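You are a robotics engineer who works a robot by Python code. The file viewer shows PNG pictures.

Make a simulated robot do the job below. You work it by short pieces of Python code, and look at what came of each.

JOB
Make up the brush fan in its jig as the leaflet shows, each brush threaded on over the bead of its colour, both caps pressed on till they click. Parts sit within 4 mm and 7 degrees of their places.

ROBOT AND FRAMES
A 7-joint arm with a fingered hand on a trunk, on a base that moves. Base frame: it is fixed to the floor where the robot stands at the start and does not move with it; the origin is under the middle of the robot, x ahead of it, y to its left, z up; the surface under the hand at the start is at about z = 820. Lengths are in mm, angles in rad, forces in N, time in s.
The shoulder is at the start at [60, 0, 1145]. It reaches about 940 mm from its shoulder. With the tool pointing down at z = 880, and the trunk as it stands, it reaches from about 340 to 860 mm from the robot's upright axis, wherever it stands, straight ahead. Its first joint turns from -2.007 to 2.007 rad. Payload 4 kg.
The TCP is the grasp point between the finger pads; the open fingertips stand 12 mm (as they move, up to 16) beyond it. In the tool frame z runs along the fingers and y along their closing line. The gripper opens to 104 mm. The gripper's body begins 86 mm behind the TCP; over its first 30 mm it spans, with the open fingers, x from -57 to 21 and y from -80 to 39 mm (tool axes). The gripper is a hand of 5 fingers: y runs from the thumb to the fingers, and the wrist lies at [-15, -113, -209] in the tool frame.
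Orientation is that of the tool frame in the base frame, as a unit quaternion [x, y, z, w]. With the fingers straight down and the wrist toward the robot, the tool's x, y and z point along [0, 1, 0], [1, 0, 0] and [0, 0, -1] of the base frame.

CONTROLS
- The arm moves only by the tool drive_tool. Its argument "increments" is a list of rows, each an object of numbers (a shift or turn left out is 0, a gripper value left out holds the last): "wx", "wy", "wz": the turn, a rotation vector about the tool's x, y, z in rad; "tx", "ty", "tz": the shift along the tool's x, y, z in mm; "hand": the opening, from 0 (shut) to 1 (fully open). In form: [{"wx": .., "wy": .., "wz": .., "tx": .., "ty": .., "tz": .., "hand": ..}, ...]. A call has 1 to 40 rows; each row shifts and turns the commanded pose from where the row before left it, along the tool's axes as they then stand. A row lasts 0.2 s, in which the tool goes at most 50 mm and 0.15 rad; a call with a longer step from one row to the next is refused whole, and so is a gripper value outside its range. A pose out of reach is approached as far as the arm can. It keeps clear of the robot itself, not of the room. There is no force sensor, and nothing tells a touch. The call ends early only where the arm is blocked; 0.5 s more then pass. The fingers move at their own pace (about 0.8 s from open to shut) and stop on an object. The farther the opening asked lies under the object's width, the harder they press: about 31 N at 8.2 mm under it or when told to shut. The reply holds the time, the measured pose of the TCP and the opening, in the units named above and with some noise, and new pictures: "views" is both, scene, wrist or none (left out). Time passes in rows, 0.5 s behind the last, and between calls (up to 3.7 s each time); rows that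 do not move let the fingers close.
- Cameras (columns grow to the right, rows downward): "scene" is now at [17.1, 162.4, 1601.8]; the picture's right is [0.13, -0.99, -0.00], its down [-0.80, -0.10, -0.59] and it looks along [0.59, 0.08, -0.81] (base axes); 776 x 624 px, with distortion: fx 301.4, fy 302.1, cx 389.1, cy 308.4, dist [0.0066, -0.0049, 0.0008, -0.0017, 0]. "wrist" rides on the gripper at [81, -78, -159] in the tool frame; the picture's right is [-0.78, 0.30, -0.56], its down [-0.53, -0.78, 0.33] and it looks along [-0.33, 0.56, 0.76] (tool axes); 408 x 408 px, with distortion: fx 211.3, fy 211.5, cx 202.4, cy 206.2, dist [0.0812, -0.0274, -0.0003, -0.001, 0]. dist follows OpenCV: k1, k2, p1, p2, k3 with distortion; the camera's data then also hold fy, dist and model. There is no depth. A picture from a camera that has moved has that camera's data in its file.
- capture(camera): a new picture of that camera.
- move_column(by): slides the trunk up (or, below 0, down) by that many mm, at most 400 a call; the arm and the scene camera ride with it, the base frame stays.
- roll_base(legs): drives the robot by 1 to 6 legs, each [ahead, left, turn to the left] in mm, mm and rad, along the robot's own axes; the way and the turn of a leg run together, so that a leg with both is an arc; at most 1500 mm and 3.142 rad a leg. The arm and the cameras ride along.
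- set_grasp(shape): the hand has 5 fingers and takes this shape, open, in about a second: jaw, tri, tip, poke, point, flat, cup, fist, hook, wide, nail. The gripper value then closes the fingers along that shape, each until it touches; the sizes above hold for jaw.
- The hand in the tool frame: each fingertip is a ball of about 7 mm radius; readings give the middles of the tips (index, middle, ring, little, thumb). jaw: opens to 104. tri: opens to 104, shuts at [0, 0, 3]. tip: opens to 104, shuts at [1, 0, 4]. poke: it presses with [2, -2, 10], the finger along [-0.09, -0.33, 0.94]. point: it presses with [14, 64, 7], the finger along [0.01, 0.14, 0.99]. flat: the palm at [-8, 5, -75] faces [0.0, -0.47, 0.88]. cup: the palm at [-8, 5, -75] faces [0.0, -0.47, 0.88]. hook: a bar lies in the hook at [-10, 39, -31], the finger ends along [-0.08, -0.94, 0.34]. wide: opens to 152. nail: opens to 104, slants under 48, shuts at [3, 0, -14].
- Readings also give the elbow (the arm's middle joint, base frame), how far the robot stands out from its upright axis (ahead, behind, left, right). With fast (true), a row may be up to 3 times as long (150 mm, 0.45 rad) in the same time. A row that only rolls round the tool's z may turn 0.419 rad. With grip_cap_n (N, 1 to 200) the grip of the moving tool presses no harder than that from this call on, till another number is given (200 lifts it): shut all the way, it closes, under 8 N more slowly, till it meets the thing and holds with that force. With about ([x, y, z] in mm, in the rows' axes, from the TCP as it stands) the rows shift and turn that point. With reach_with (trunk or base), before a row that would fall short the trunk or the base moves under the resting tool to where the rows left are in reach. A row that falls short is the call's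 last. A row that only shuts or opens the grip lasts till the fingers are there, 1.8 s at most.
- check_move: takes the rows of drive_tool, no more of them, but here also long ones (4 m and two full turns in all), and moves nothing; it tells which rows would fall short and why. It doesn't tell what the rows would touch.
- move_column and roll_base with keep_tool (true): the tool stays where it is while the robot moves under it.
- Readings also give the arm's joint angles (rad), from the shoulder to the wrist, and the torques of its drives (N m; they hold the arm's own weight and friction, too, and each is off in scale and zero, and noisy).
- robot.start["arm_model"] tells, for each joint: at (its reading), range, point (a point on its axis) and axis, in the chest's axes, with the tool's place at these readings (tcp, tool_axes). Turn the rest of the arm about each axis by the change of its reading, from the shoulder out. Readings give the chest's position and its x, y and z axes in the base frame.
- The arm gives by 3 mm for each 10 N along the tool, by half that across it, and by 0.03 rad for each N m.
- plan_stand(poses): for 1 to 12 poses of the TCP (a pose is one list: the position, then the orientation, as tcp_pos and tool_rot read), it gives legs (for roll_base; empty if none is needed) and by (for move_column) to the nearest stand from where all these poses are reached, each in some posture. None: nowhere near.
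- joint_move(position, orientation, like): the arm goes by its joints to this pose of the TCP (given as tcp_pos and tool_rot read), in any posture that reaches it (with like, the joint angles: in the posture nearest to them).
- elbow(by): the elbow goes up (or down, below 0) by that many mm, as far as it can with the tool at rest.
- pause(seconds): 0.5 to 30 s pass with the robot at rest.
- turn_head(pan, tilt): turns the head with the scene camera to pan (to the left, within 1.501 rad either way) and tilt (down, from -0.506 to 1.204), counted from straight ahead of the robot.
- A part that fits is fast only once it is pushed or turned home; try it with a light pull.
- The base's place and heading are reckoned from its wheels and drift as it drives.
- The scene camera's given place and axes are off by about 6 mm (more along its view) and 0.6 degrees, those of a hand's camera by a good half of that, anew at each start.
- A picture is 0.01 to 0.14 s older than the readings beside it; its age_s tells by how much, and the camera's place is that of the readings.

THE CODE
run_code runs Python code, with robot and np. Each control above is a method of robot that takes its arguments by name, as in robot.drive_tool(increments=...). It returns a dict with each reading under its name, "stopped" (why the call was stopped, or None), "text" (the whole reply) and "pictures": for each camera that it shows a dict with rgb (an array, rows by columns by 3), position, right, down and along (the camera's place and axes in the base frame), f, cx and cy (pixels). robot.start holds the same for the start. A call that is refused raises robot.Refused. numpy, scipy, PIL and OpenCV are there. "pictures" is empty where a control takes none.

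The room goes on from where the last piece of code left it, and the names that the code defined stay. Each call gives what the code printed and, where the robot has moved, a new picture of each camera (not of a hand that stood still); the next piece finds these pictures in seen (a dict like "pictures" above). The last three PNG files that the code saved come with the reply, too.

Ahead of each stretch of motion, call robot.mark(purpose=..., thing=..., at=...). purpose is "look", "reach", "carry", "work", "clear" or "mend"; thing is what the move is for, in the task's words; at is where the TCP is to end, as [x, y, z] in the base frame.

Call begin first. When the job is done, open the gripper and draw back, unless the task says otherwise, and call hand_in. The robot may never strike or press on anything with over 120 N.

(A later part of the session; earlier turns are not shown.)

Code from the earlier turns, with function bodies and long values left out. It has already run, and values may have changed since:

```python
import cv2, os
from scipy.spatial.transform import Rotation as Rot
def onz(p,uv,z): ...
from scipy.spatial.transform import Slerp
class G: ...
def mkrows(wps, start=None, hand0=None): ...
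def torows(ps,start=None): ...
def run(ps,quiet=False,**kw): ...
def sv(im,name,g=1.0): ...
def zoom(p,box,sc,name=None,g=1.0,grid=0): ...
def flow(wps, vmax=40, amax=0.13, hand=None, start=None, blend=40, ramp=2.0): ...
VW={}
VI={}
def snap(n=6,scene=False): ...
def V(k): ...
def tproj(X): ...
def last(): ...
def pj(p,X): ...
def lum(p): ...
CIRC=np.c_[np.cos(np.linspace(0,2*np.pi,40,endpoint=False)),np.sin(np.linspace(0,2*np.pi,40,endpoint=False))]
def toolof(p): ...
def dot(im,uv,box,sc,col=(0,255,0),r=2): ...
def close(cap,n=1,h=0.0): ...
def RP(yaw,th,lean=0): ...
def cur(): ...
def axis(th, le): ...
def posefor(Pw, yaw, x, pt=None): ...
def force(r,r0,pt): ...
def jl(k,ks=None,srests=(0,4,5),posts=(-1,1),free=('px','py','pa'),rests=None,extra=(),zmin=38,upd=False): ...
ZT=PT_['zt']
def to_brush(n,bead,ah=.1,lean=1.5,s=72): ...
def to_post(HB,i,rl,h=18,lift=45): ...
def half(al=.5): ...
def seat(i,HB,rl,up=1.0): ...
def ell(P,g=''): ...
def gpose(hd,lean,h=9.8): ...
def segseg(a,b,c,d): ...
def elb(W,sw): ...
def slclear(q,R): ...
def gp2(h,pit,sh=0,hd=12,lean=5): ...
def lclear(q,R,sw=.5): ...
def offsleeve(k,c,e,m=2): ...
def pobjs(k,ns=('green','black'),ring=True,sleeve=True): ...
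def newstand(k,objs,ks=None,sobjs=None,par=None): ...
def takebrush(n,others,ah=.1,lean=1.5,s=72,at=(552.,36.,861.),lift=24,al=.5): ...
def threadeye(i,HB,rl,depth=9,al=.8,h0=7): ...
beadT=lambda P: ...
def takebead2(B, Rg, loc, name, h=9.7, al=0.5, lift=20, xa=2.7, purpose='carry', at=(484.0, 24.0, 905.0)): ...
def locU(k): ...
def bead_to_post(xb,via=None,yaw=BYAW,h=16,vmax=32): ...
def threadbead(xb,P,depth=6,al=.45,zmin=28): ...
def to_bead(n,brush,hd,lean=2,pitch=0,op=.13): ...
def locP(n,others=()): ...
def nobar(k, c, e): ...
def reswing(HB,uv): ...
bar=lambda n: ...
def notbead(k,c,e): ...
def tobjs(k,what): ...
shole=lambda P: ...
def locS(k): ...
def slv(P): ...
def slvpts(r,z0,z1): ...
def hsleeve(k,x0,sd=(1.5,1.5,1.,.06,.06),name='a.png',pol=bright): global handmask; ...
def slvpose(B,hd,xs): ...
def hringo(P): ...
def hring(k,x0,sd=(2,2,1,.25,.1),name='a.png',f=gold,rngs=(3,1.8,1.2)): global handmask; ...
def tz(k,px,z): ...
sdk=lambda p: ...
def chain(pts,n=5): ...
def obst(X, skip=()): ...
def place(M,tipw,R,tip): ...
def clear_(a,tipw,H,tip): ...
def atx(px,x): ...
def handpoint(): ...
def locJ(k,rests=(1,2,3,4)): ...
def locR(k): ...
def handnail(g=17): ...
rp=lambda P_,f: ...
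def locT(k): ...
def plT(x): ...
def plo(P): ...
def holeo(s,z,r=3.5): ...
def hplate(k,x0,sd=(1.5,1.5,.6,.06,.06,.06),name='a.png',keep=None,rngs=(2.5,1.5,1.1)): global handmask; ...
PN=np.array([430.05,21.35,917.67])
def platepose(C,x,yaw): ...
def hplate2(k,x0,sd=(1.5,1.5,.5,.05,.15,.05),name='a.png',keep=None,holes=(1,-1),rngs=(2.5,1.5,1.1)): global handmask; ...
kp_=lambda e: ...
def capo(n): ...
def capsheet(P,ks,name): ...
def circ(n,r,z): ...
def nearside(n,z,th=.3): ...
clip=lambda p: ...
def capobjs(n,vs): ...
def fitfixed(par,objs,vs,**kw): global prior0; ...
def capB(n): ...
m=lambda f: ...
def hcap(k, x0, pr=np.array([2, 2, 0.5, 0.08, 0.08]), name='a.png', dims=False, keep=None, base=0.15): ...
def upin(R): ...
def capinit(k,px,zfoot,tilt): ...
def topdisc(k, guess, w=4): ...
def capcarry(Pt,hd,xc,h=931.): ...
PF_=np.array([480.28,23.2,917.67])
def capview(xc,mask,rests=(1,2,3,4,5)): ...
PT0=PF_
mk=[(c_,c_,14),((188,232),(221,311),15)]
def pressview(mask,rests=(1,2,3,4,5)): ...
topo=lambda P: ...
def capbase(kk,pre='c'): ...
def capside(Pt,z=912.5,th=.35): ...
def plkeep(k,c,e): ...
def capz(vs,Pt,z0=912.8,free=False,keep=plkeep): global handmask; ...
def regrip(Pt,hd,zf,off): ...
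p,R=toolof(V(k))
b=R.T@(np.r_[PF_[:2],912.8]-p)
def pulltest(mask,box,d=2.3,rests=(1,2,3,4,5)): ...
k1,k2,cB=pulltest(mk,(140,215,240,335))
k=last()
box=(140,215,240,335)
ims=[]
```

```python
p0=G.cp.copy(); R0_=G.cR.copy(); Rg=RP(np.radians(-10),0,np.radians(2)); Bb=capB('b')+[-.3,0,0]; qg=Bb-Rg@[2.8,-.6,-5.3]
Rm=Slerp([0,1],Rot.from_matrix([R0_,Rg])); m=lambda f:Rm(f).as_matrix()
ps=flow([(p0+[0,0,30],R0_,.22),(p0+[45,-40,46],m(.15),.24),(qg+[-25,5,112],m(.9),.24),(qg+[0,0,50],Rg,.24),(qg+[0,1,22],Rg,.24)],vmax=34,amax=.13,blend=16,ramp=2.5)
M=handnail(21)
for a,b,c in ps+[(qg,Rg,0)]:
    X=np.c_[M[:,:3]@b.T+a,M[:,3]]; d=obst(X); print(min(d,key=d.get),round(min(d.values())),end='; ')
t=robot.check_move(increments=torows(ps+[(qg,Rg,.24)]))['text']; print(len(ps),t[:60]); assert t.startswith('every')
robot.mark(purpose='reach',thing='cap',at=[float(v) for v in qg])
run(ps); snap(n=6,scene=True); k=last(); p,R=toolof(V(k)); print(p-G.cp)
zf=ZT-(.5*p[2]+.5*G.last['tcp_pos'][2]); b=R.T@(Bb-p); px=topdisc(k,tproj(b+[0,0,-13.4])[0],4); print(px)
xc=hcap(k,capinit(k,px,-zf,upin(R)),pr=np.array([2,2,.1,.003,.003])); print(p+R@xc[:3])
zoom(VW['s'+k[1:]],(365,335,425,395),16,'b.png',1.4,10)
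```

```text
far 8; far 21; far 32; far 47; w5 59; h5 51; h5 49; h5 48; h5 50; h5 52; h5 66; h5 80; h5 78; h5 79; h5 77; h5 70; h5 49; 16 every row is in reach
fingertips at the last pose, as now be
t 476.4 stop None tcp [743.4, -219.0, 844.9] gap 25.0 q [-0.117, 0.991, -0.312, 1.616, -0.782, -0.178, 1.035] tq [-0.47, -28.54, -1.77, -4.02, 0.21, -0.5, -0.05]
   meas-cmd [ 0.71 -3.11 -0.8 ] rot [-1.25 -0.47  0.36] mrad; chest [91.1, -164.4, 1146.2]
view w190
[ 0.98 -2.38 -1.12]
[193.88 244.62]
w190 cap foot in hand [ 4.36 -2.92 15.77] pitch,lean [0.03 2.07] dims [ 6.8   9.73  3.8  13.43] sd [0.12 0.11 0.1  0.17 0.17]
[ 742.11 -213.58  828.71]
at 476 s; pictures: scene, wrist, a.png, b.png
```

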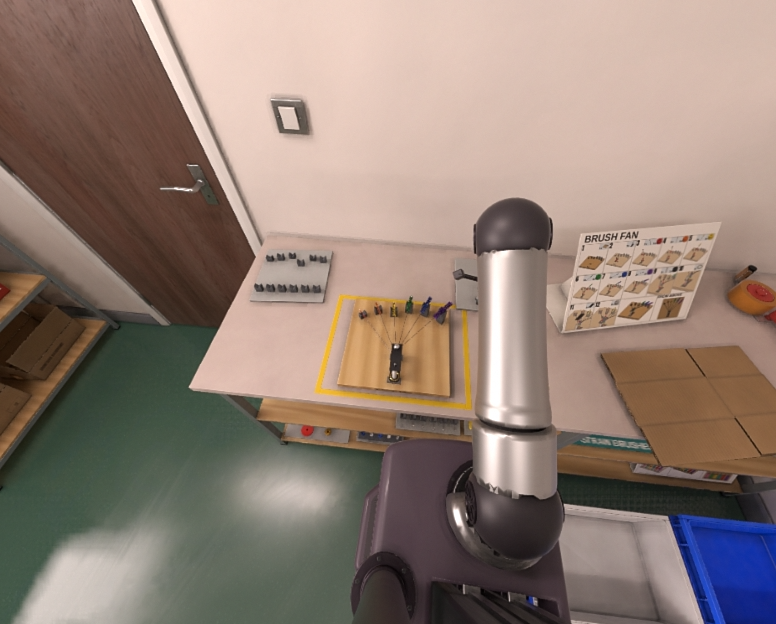

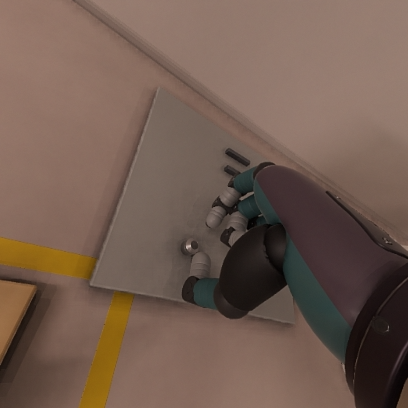

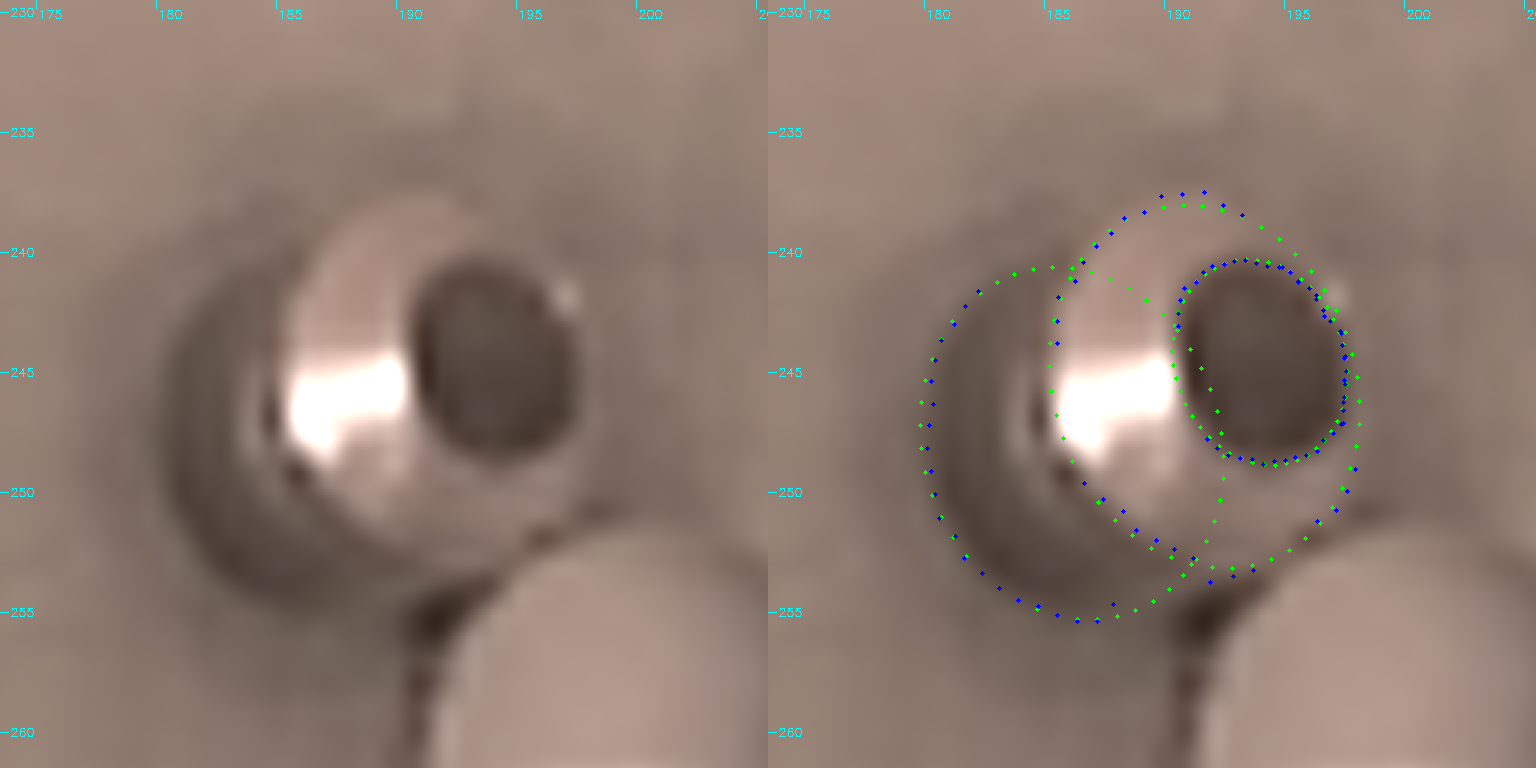

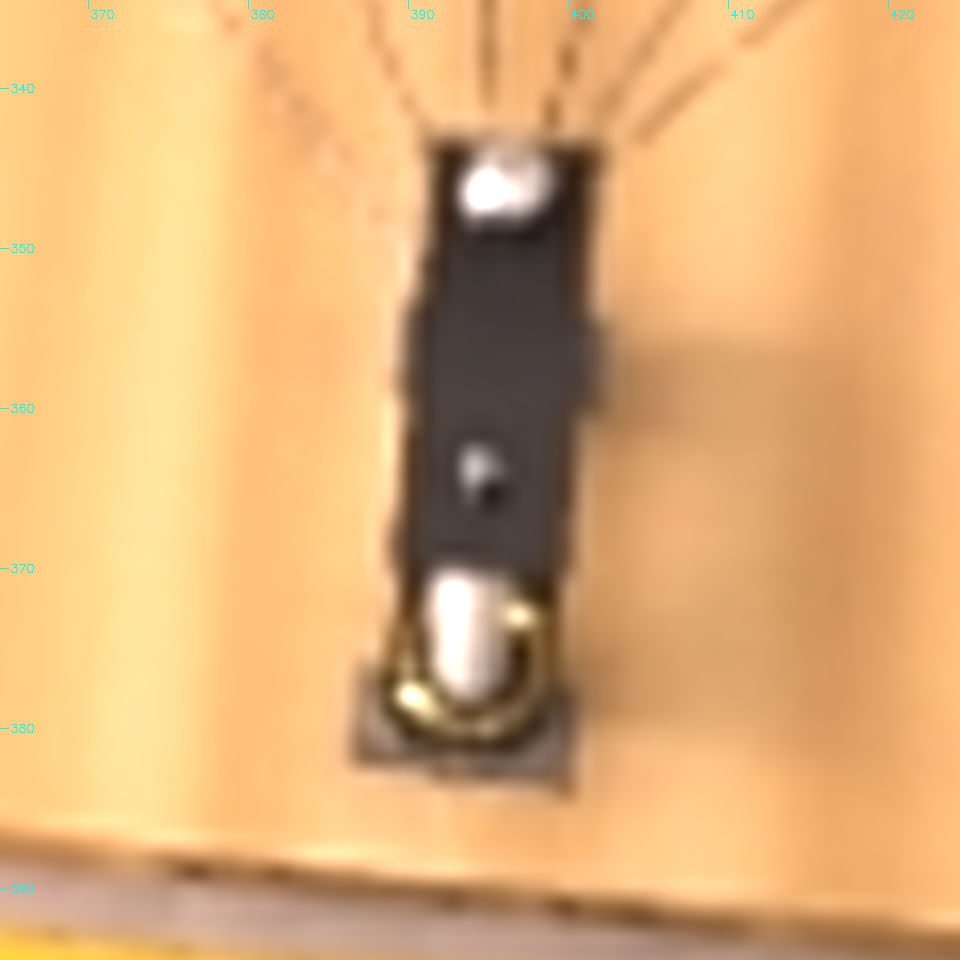

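```python
Bb=p+R@xc[:3]; half(.85); qg=Bb-Rg@[2.7,-.6,-5.3]
run(flow([(qg+[0,0,12],Rg),(qg,Rg)],vmax=6,ramp=2,blend=4)); snap(n=6); k=last(); p,R=toolof(V(k))
zf=ZT-(.5*p[2]+.5*G.last['tcp_pos'][2]); print(zf,G.last['fingertips'][::4]); px=topdisc(k,tproj([3,-1,-19])[0],5); print(px)
xc=hcap(k,capinit(k,px,-zf,upin(R)),pr=np.array([2,2,.3,.003,.003]))
```

```text
t 477.9 stop None tcp [742.8, -216.4, 825.7] gap 25.0 q [-0.169, 1.049, -0.377, 1.609, -0.745, -0.229, 1.059] tq [-0.55, -28.53, -2.31, -3.34, 0.27, -0.49, -0.05]
   meas-cmd [ 0.39 -0.02  2.26] rot [-1.5  -3.28  0.37] mrad; chest [91.5, -164.0, 1146.0]
view w191
3.949979705913165 [[1.5, 20.1, -13.9], [2.6, -21.5, -15.3]]
[209.38 237.62]
w191 cap foot in hand [ 2.13  0.47 -4.34] pitch,lean [-0.07  2.1 ] dims [ 6.8   9.73  3.8  13.43] sd [0.32 0.32 0.57 0.17 0.17]
at 478 s; pictures: scene, wrist, a.png
```

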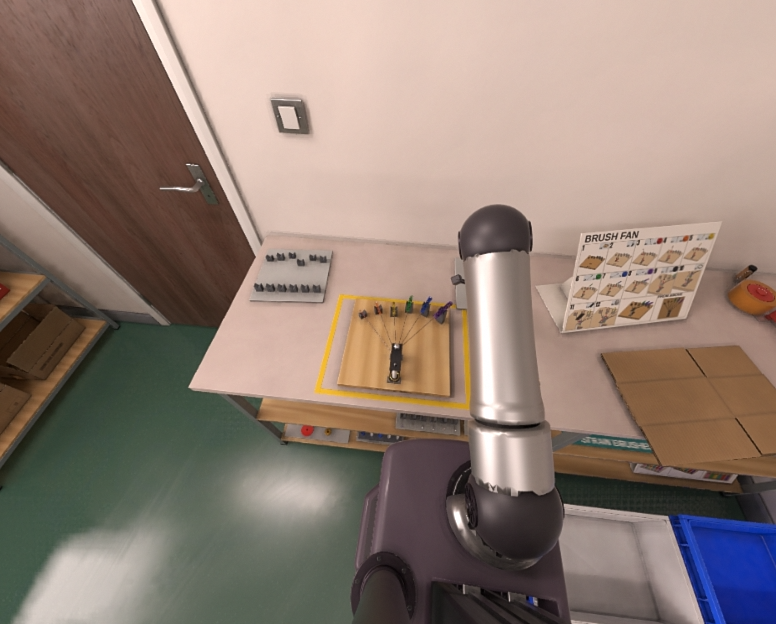

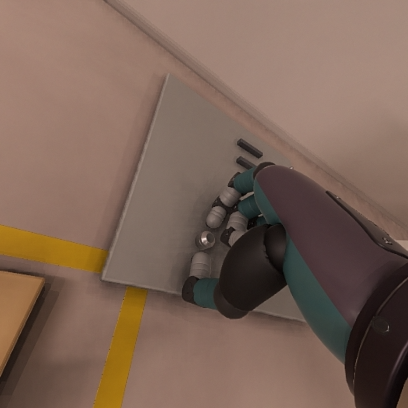

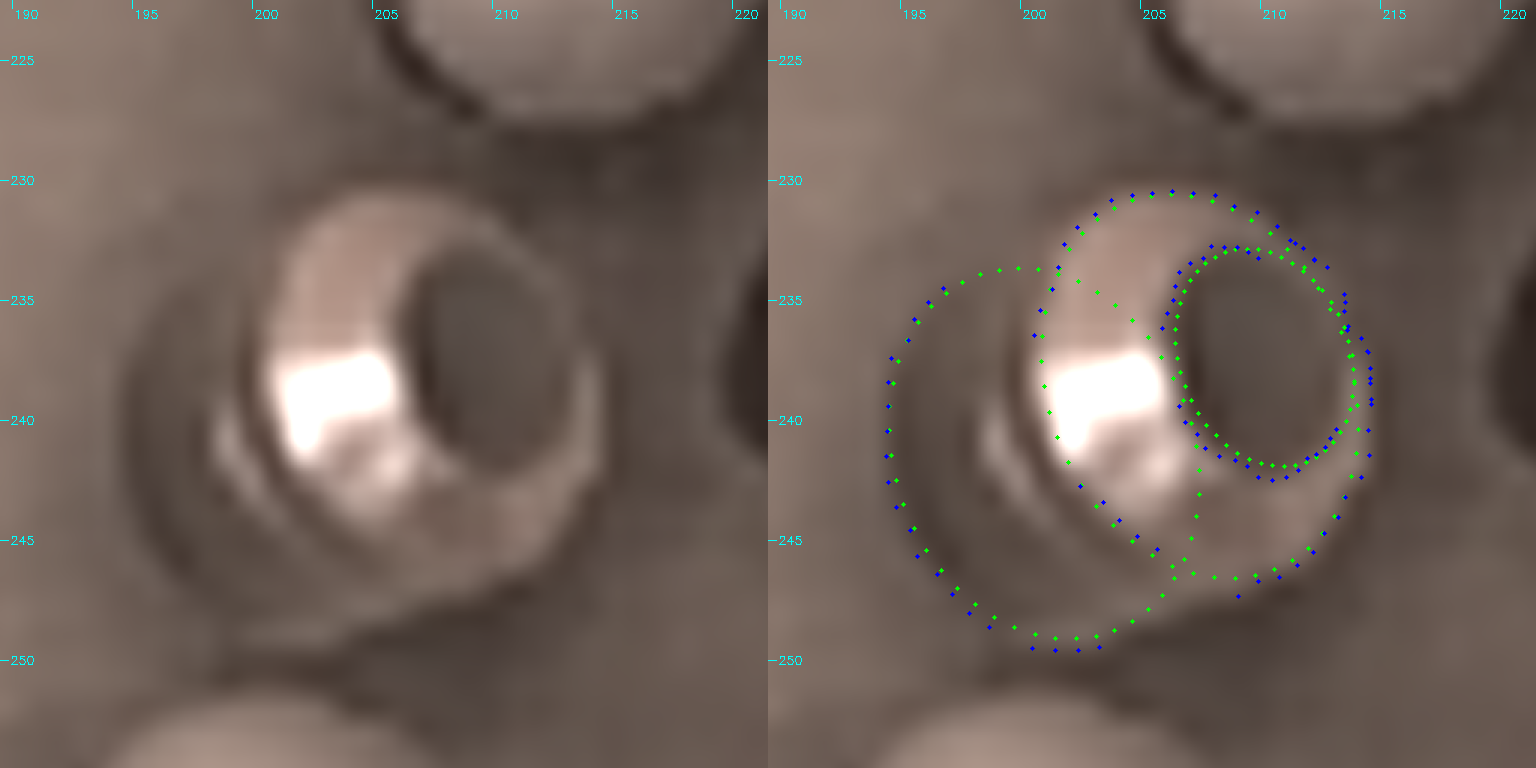

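```python
close(4)
robot.mark(purpose='carry',thing='cap',at=[428.,20.,908.])
run(flow([(G.cp+[0,0,20],None)],vmax=8,ramp=1.5),grip_cap_n=3.5); print(G.last['fingertips'][::4])
snap(n=6); k=last(); px=topdisc(k,(210.4,238.4),3); print(px)
assert 8<G.last['finger_gap']<10.5 and np.linalg.norm(px-[210.4,238.4])<1.6
xc=np.array([2.2,-.5,-4.9,0,.025])
ps=capcarry(PN,-55,xc,932.)
run(ps,grip_cap_n=3.5); print(G.last['fingertips'][::4])
snap(n=6); k=last(); c_=tproj(xc[:3]-[0,0,6])[0]
box=(130,175,250,305); sv(zoom(VW[k],box,10,None,1.5,10),'b.png')
px=topdisc(k,(210.6,238.6),3); print(px)
xc2=hcap(k,capinit(k,px,-4.9,xc[3:5]),pr=np.array([2,2,.4,.07,.05]))
```

```text
t 479.3 stop None tcp [742.4, -216.7, 825.5] gap 8.6 q [-0.169, 1.049, -0.377, 1.609, -0.744, -0.23, 1.058] tq [-0.01, -29.44, -1.96, -3.49, 0.14, -0.38, 0.03]
   meas-cmd [-0.01 -0.32  2.06] rot [ 0.03 -2.    0.39] mrad; chest [91.4, -164.0, 1146.0]
[[4.3, 9.8, -13.4], [-7.8, -3.3, -51.4], [-24.6, -7.5, -59.9], [-36.0, -9.1, -65.6], [2.6, -13.8, -15.4]]
t 480.9 stop None tcp [740.9, -217.2, 844.5] gap 8.2 q [-0.138, 0.991, -0.335, 1.627, -0.789, -0.19, 1.059] tq [-0.36, -29.55, -1.6, -3.8, 0.19, -0.33, 0.04]
   meas-cmd [-1.51 -0.82  1.06] rot [ 0.03 -2.    0.39] mrad; chest [91.4, -164.0, 1146.0]
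[[3.8, 10.8, -13.6], [2.6, -13.8, -15.4]]
view w192
[208.88 239.12]
Traceback (most recent call last):
  File "code306", line 5, in <module>
    assert 8<G.last['finger_gap']<10.5 and np.linalg.norm(px-[210.4,238.4])<1.6
           ^^^^^^^^^^^^^^^^^^^^^^^^^^^^^^^^^^^^^^^^^^^^^^^^^^^^^^^^^^^^^^^^^^^^
AssertionError
at 481 s; pictures: scene, wrist
```

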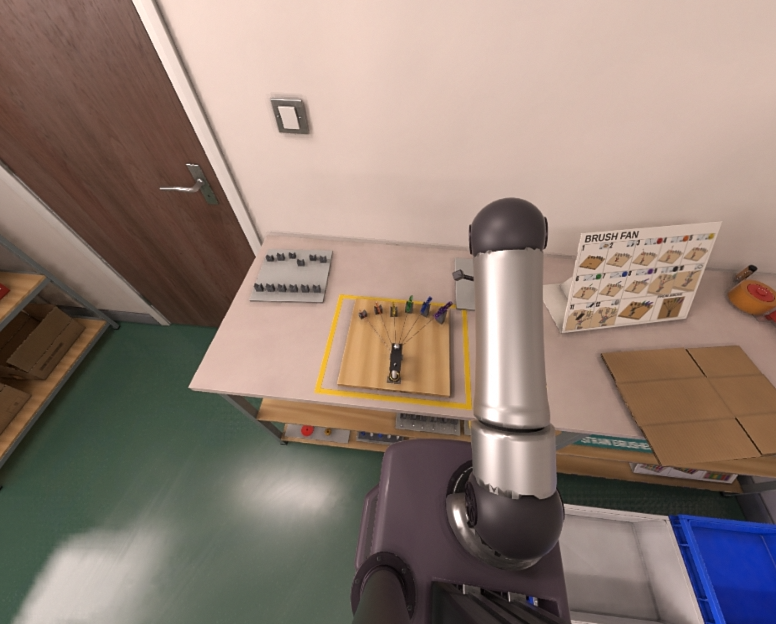

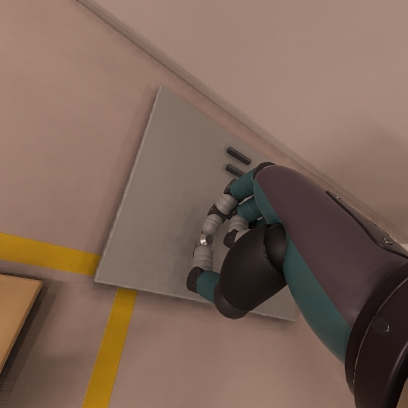

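```python
xc2=hcap(k,capinit(k,px,-4.3,[0,.02]),pr=np.array([2,2,.5,.1,.07]))
box=(190,218,226,258); sv(np.hstack([zoom(VW[kk],box,20,None,1.7,5) for kk in('w177',k)]),'b.png')
```

```text
w192 cap foot in hand [ 3.29 -0.88 -4.23] pitch,lean [ 2.65 -0.93] dims [ 6.8   9.73  3.8  13.43] sd [0.51 0.6  0.49 2.07 2.34]
at 481 s; pictures: a.png, b.png
```

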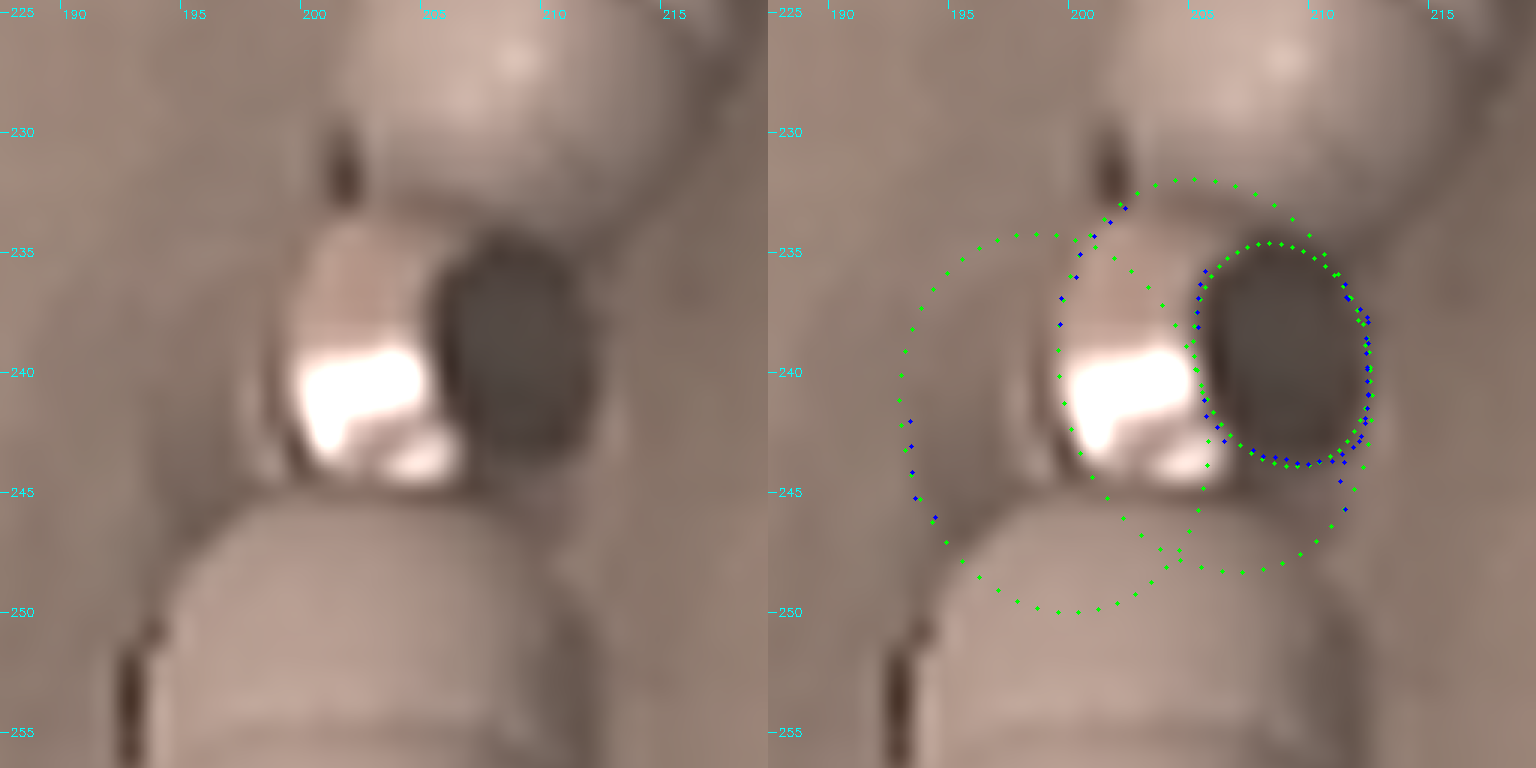

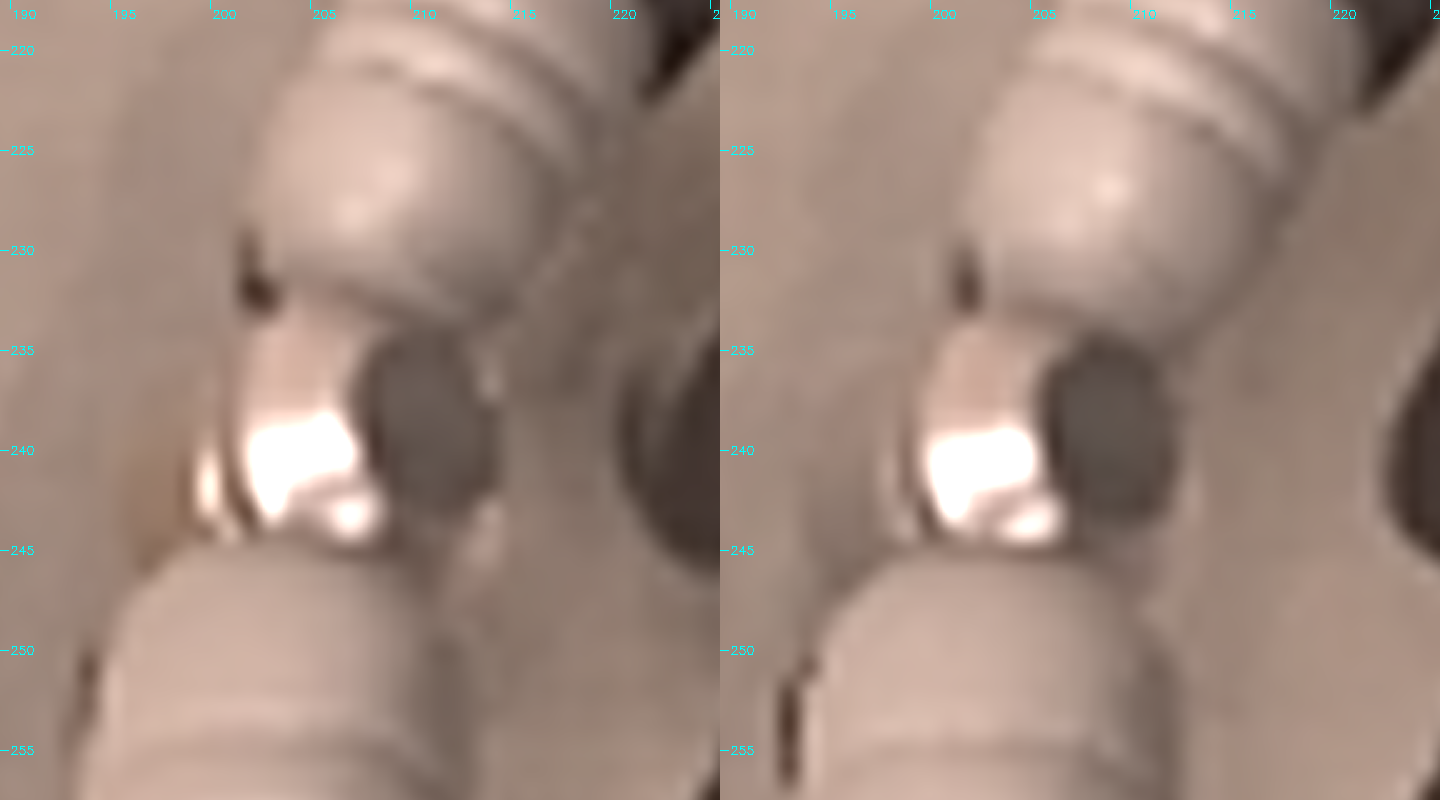

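```python
xc=np.array([2.9,-1.3,-4.3,.015,.01])
ps=capcarry(PN,-55,xc,933.)
run(ps,grip_cap_n=3); print(G.last['fingertips'][::4])
snap(n=6); k=last(); c_=tproj(xc[:3]-[0,0,6])[0]
box=(130,175,250,305); sv(zoom(VW[k],box,10,None,1.5,10),'b.png')
px=topdisc(k,(209,239),3); print(px)
xc2=hcap(k,capinit(k,px,-4.3,xc[3:5]),pr=np.array([2,2,.4,.07,.05]))
```

```text
h5 71; h5 81; h5 78; h5 64; h5 58; h5 59; r5 61; r5 60; r5 67; h5 74; w5 83; far 80; near 61; near 43; near 35; near 21; near 12; near 9; 18 every row is in reach
fingertips at the last pose, as now be
t 484.9 stop None tcp [428.9, 17.2, 930.8] gap 8.3 q [-1.726, 0.803, -0.983, 2.135, 0.031, 0.691, 1.794] tq [0.09, -16.6, -2.97, -1.7, -0.45, 0.13, 0.04]
   meas-cmd [ 0.51 -0.85  2.04] rot [ 2.43  5.67 -3.41] mrad; chest [88.9, -163.7, 1145.4]
[[3.9, 9.9, -12.7], [3.2, -15.2, -14.4]]
view w193
[208.38 239.12]
w193 cap foot in hand [ 3.25 -1.63 -4.3 ] pitch,lean [0.73 1.4 ] dims [ 6.8   9.73  3.8  13.43] sd [0.31 0.44 0.39 1.29 1.71]
at 485 s; pictures: scene, wrist, b.png, a.png
```

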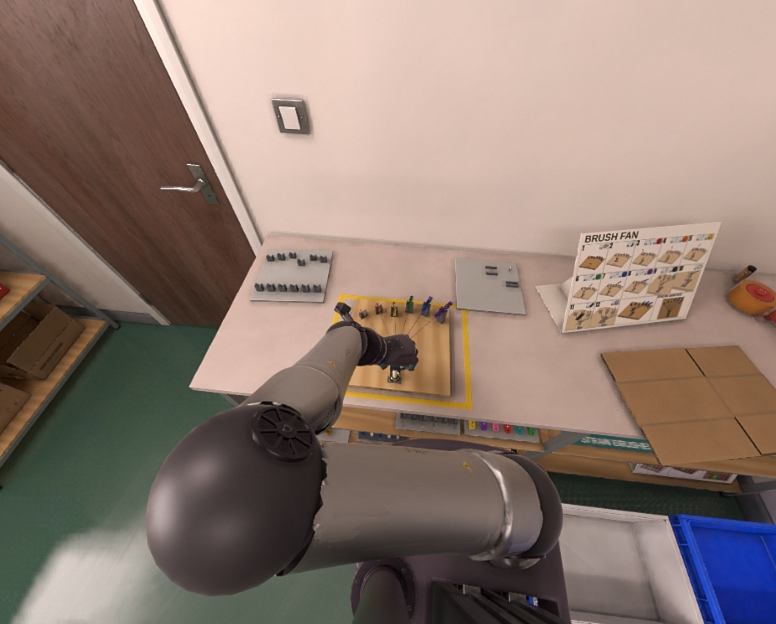

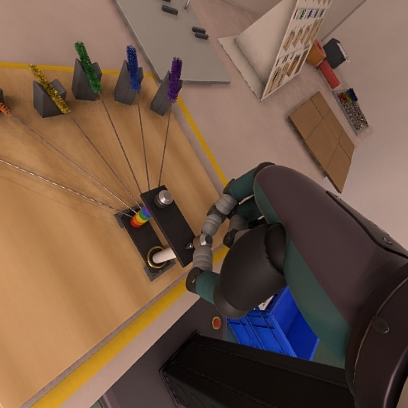

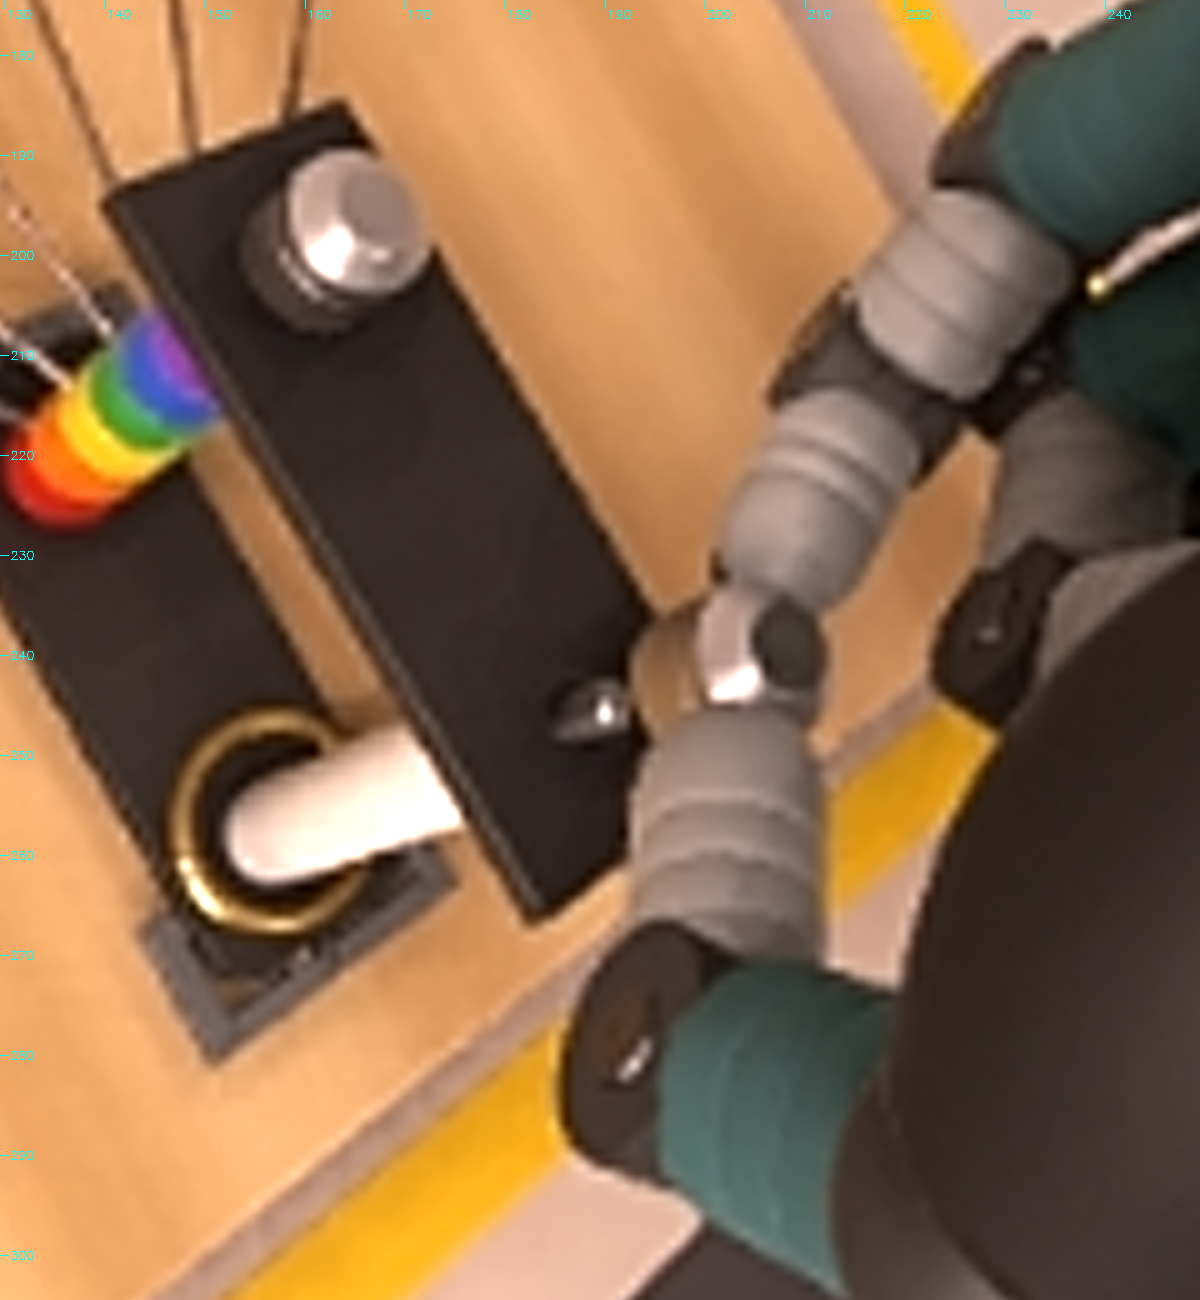

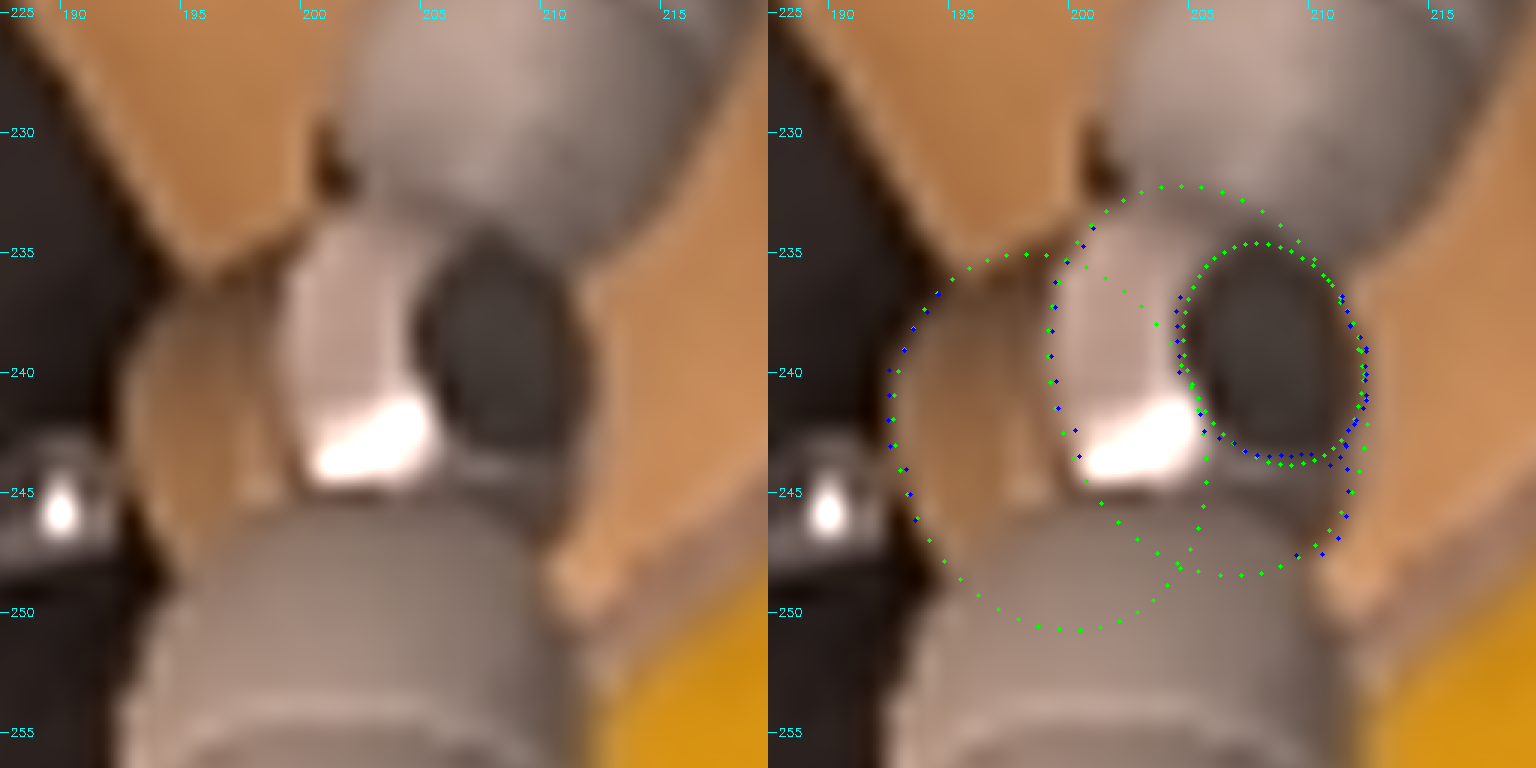

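```python
xc=xc2.copy(); mk=[(c_,c_,14),((153,192),(196,255),15)]; VI[k]['mask']=mk
P=jl(k,rests=(2,3,4,5),posts=(),free=()); p,R=toolof(V(k)); print('cap foot',p+R@xc[:3],'axis',R@axis(xc[3],xc[4]))
tp=onz(V(k),[(189.7,245.2)],917.67).ravel(); print('tip',tp,'far cap top',onz(V(k),[(165.3,195.1)],926.2))
PN=np.r_[(tp[:2]*.7+PN[:2]*.3),917.67]; half(.6)
q,Rq=posefor([PN[0],PN[1],923.],np.radians(-55),xc)
run(mkrows([(q,Rq,None,4)]),grip_cap_n=3); snap(n=6); k=last(); mk=[(c_,c_,14),((157,190),(200,253),15)]; VI[k]['mask']=mk
P=jl(k,rests=(2,3,4,5),posts=(),free=()); p,R=toolof(V(k)); b=p+R@xc[:3]; print('cap foot',b,'post',PN,'axis',R@axis(xc[3],xc[4]),topdisc(k,(208.4,239.1),3))
box=(175,220,225,270); im=zoom(VW[k],box,20,None,1.6,5); dot(im,pj(V(k),[PN]),box,20,(255,0,0),3); sv(im,'b.png')
```

```text
tcp [427.97  19.96 930.81] -cmd [-0.42  1.91  2.05] dv [ 0.41  2.2   0.22 -0.4  -0.68 -2.15] {} rms 0.44 far post [480.19  23.67 917.67]
cap foot [429.75  23.22 935.05] axis [ 0.01 -0.01  1.  ]
tip [430.42  21.7  917.67] far cap top [480.98  25.44 926.2 ]
t 486.0 stop None tcp [429.7, 17.3, 920.0] gap 8.3 q [-1.726, 0.841, -0.965, 2.14, 0.042, 0.656, 1.812] tq [-0.41, -17.02, -3.48, -1.44, -0.62, 0.15, 0.09]
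   meas-cmd [ 1.1  -0.98  1.22] rot [ 3.83 -1.58  4.99] mrad; chest [88.8, -163.6, 1145.4]
view w194
tcp [428.51  19.74 920.12] -cmd [-0.09  1.46  1.34] dv [ 0.58 -0.13  0.82 -0.54 -0.51 -1.57] {} rms 0.41 far post [480.19  23.67 917.67]
cap foot [430.19  23.05 924.36] post [430.31  21.6  917.67] axis [-0. -0.  1.] [208.38 239.12]
at 486 s; pictures: scene, wrist, b.png
```

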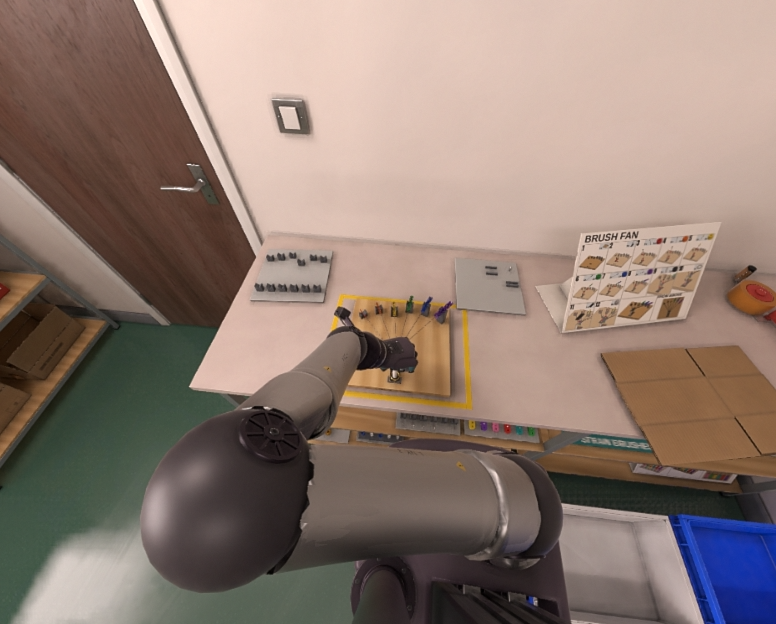

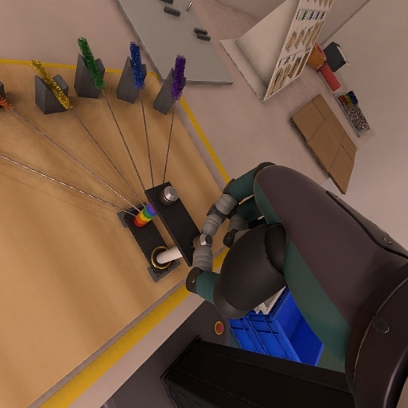

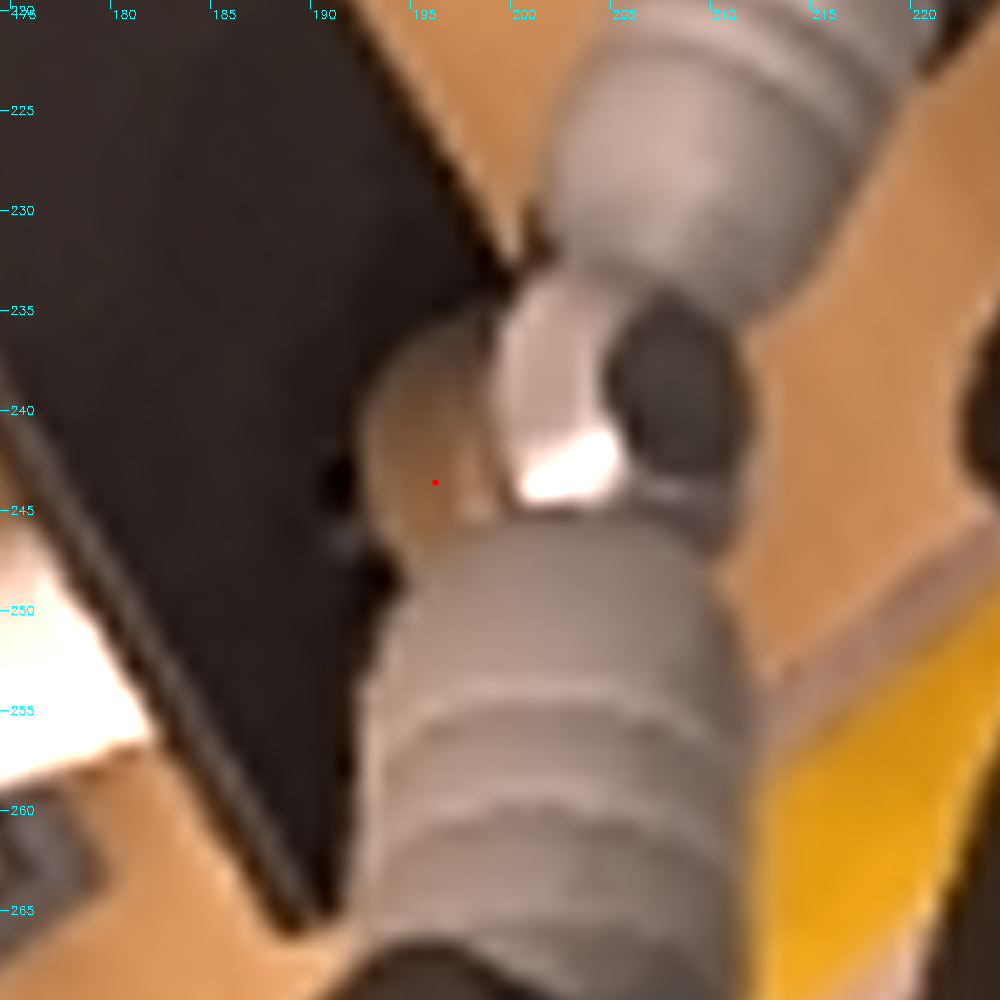

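```python
r0=G.last; c=G.cp+[.1,-1.3,0]
run([(c-[0,0,z],G.cR,0.) for z in (.8,2.5,4.5,6.8,9,10.3)],grip_cap_n=3.5); print(force(G.last,r0,(3,0,-6)),G.last['fingertips'][::4])
snap(n=6); k=last(); mk=[(c_,c_,14),((161,187),(205,252),15)]; VI[k]['mask']=mk
P=jl(k,rests=(2,3,4,5),posts=(),free=()); p,R=toolof(V(k)); px=topdisc(k,(208.4,239.1),3); print('cap foot',p+R@xc[:3],px)
xc3=hcap(k,xc,pr=np.array([1,1,1,.07,.05])); print(p+R@xc3[:3])
```

```text
t 487.6 stop None tcp [428.9, 16.9, 910.3] gap 8.1 q [-1.709, 0.869, -0.941, 2.14, 0.058, 0.628, 1.815] tq [0.45, -16.87, -2.64, -1.11, -0.27, 0.18, 0.0]
   meas-cmd [ 0.2  -0.08  1.82] rot [ 4.43 -3.49  5.02] mrad; chest [88.8, -163.7, 1145.5]
(array([0.1 , 0.31, 4.2 ]), 4.218882861412922) [[3.9, 9.9, -12.7], [3.0, -13.8, -14.7]]
view w195
tcp [428.92  18.26 909.29] -cmd [0.22 1.28 0.81] dv [ 1.49  0.12 -0.24 -0.12 -1.39 -2.41] {} rms 0.42 far post [480.19  23.67 917.67]
cap foot [430.6   21.57 913.53] [208.88 238.62]
w195 cap foot in hand [ 3.11 -1.46 -4.69] pitch,lean [0.74 2.33] dims [ 6.8   9.73  3.8  13.43] sd [0.45 0.55 0.81 1.26 1.7 ]
[430.58  21.35 913.92]
at 488 s; pictures: scene, wrist, a.png
```

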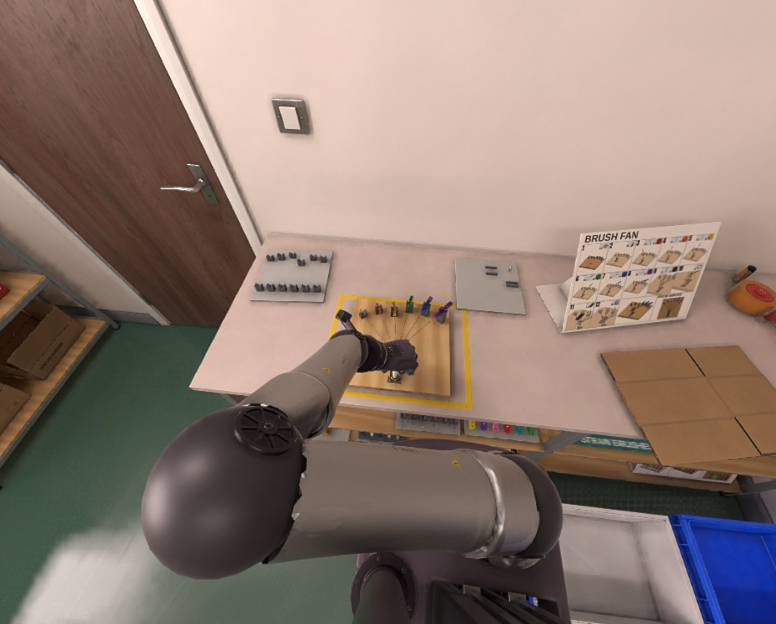

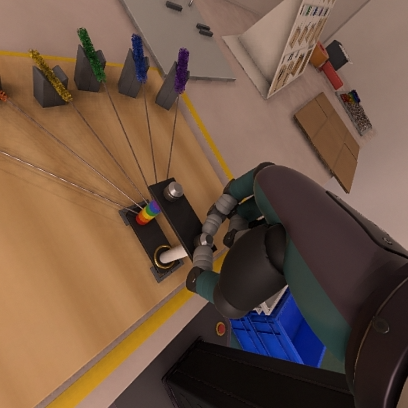

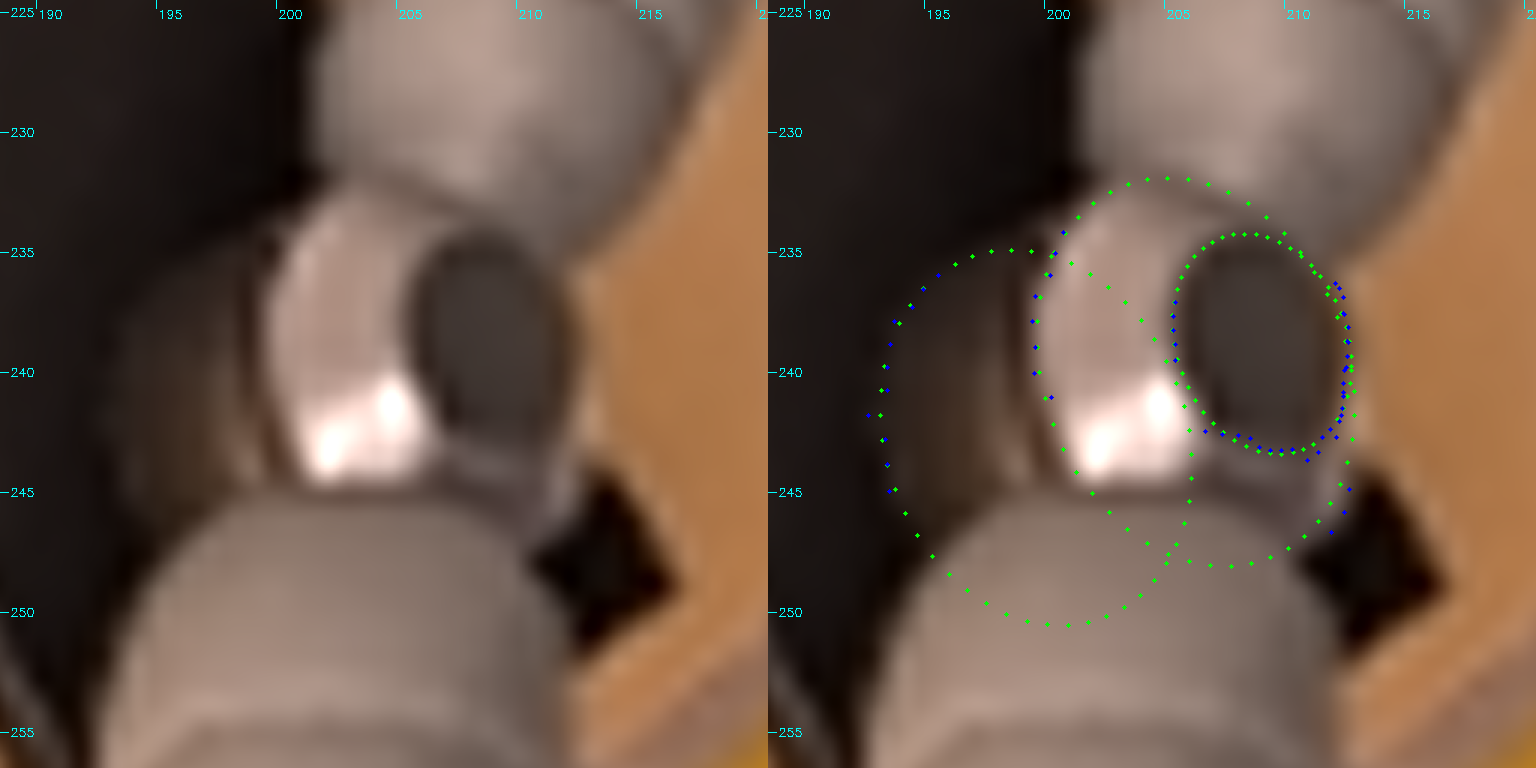

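```python
import inspect
print(G.cp,G.cR,G.hand,G.last['fingertips'],last(),PN,PF_,PT0,c_,mk)
print(G.last['text'])
v=snap(n=6,scene=True)
k=last(); print(k)
sv(zoom(VW[k],(120,130,300,290),5,None,1.6,10),'a.png')
```

```text
[428.7   16.98 908.48] [[ 0.82  0.57  0.  ]
 [ 0.57 -0.82 -0.03]
 [-0.01  0.02 -1.  ]] 0.0 [[3.9, 9.9, -12.7], [-8.5, -4.0, -53.2], [-25.4, -6.5, -61.7], [-35.1, -6.9, -67.0], [3.0, -13.8, -14.7]] w195 [430.31  21.6  917.67] [480.28  23.2  917.67] [480.28  23.2  917.67] [203.66 241.21] [(array([203.66, 241.21]), array([203.66, 241.21]), 14), ((161, 187), (205, 252), 15)]
clock: 487.6
tcp_pos: [428.9, 16.9, 910.3]
tool_rot: [0.953, 0.303, 0.0, 0.012]
finger_gap: 8.1
shape: nail
fingertips: [[3.9, 9.9, -12.7], [-8.5, -4.0, -53.2], [-25.4, -6.5, -61.7], [-35.1, -6.9, -67.0], [3.0, -13.8, -14.7]]
joint angles: [-1.709, 0.869, -0.941, 2.14, 0.058, 0.628, 1.815]
joint torques: [0.45, -16.87, -2.64, -1.11, -0.27, 0.18, 0.0]
elbow: [109.9, 98.8, 1370.9]
joints allow a turn about the tool's z of: [2.618, -6.283]
trunk travel left (down, up): [-726.0, 264.0]
robot x, y, heading: [89.3, -164.3, 0.011]
stands out: [382.0, 276.0, 346.0, 276.0]
chest position: [88.8, -163.7, 1145.5]
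chest axes: [[1.0, 0.0094, -0.0003], [-0.0094, 1.0, -0.0019], [0.0003, 0.0019, 1.0]]
head pan, tilt: [0.131, 0.937]
view w196
w196
at 488 s; pictures: a.png
```

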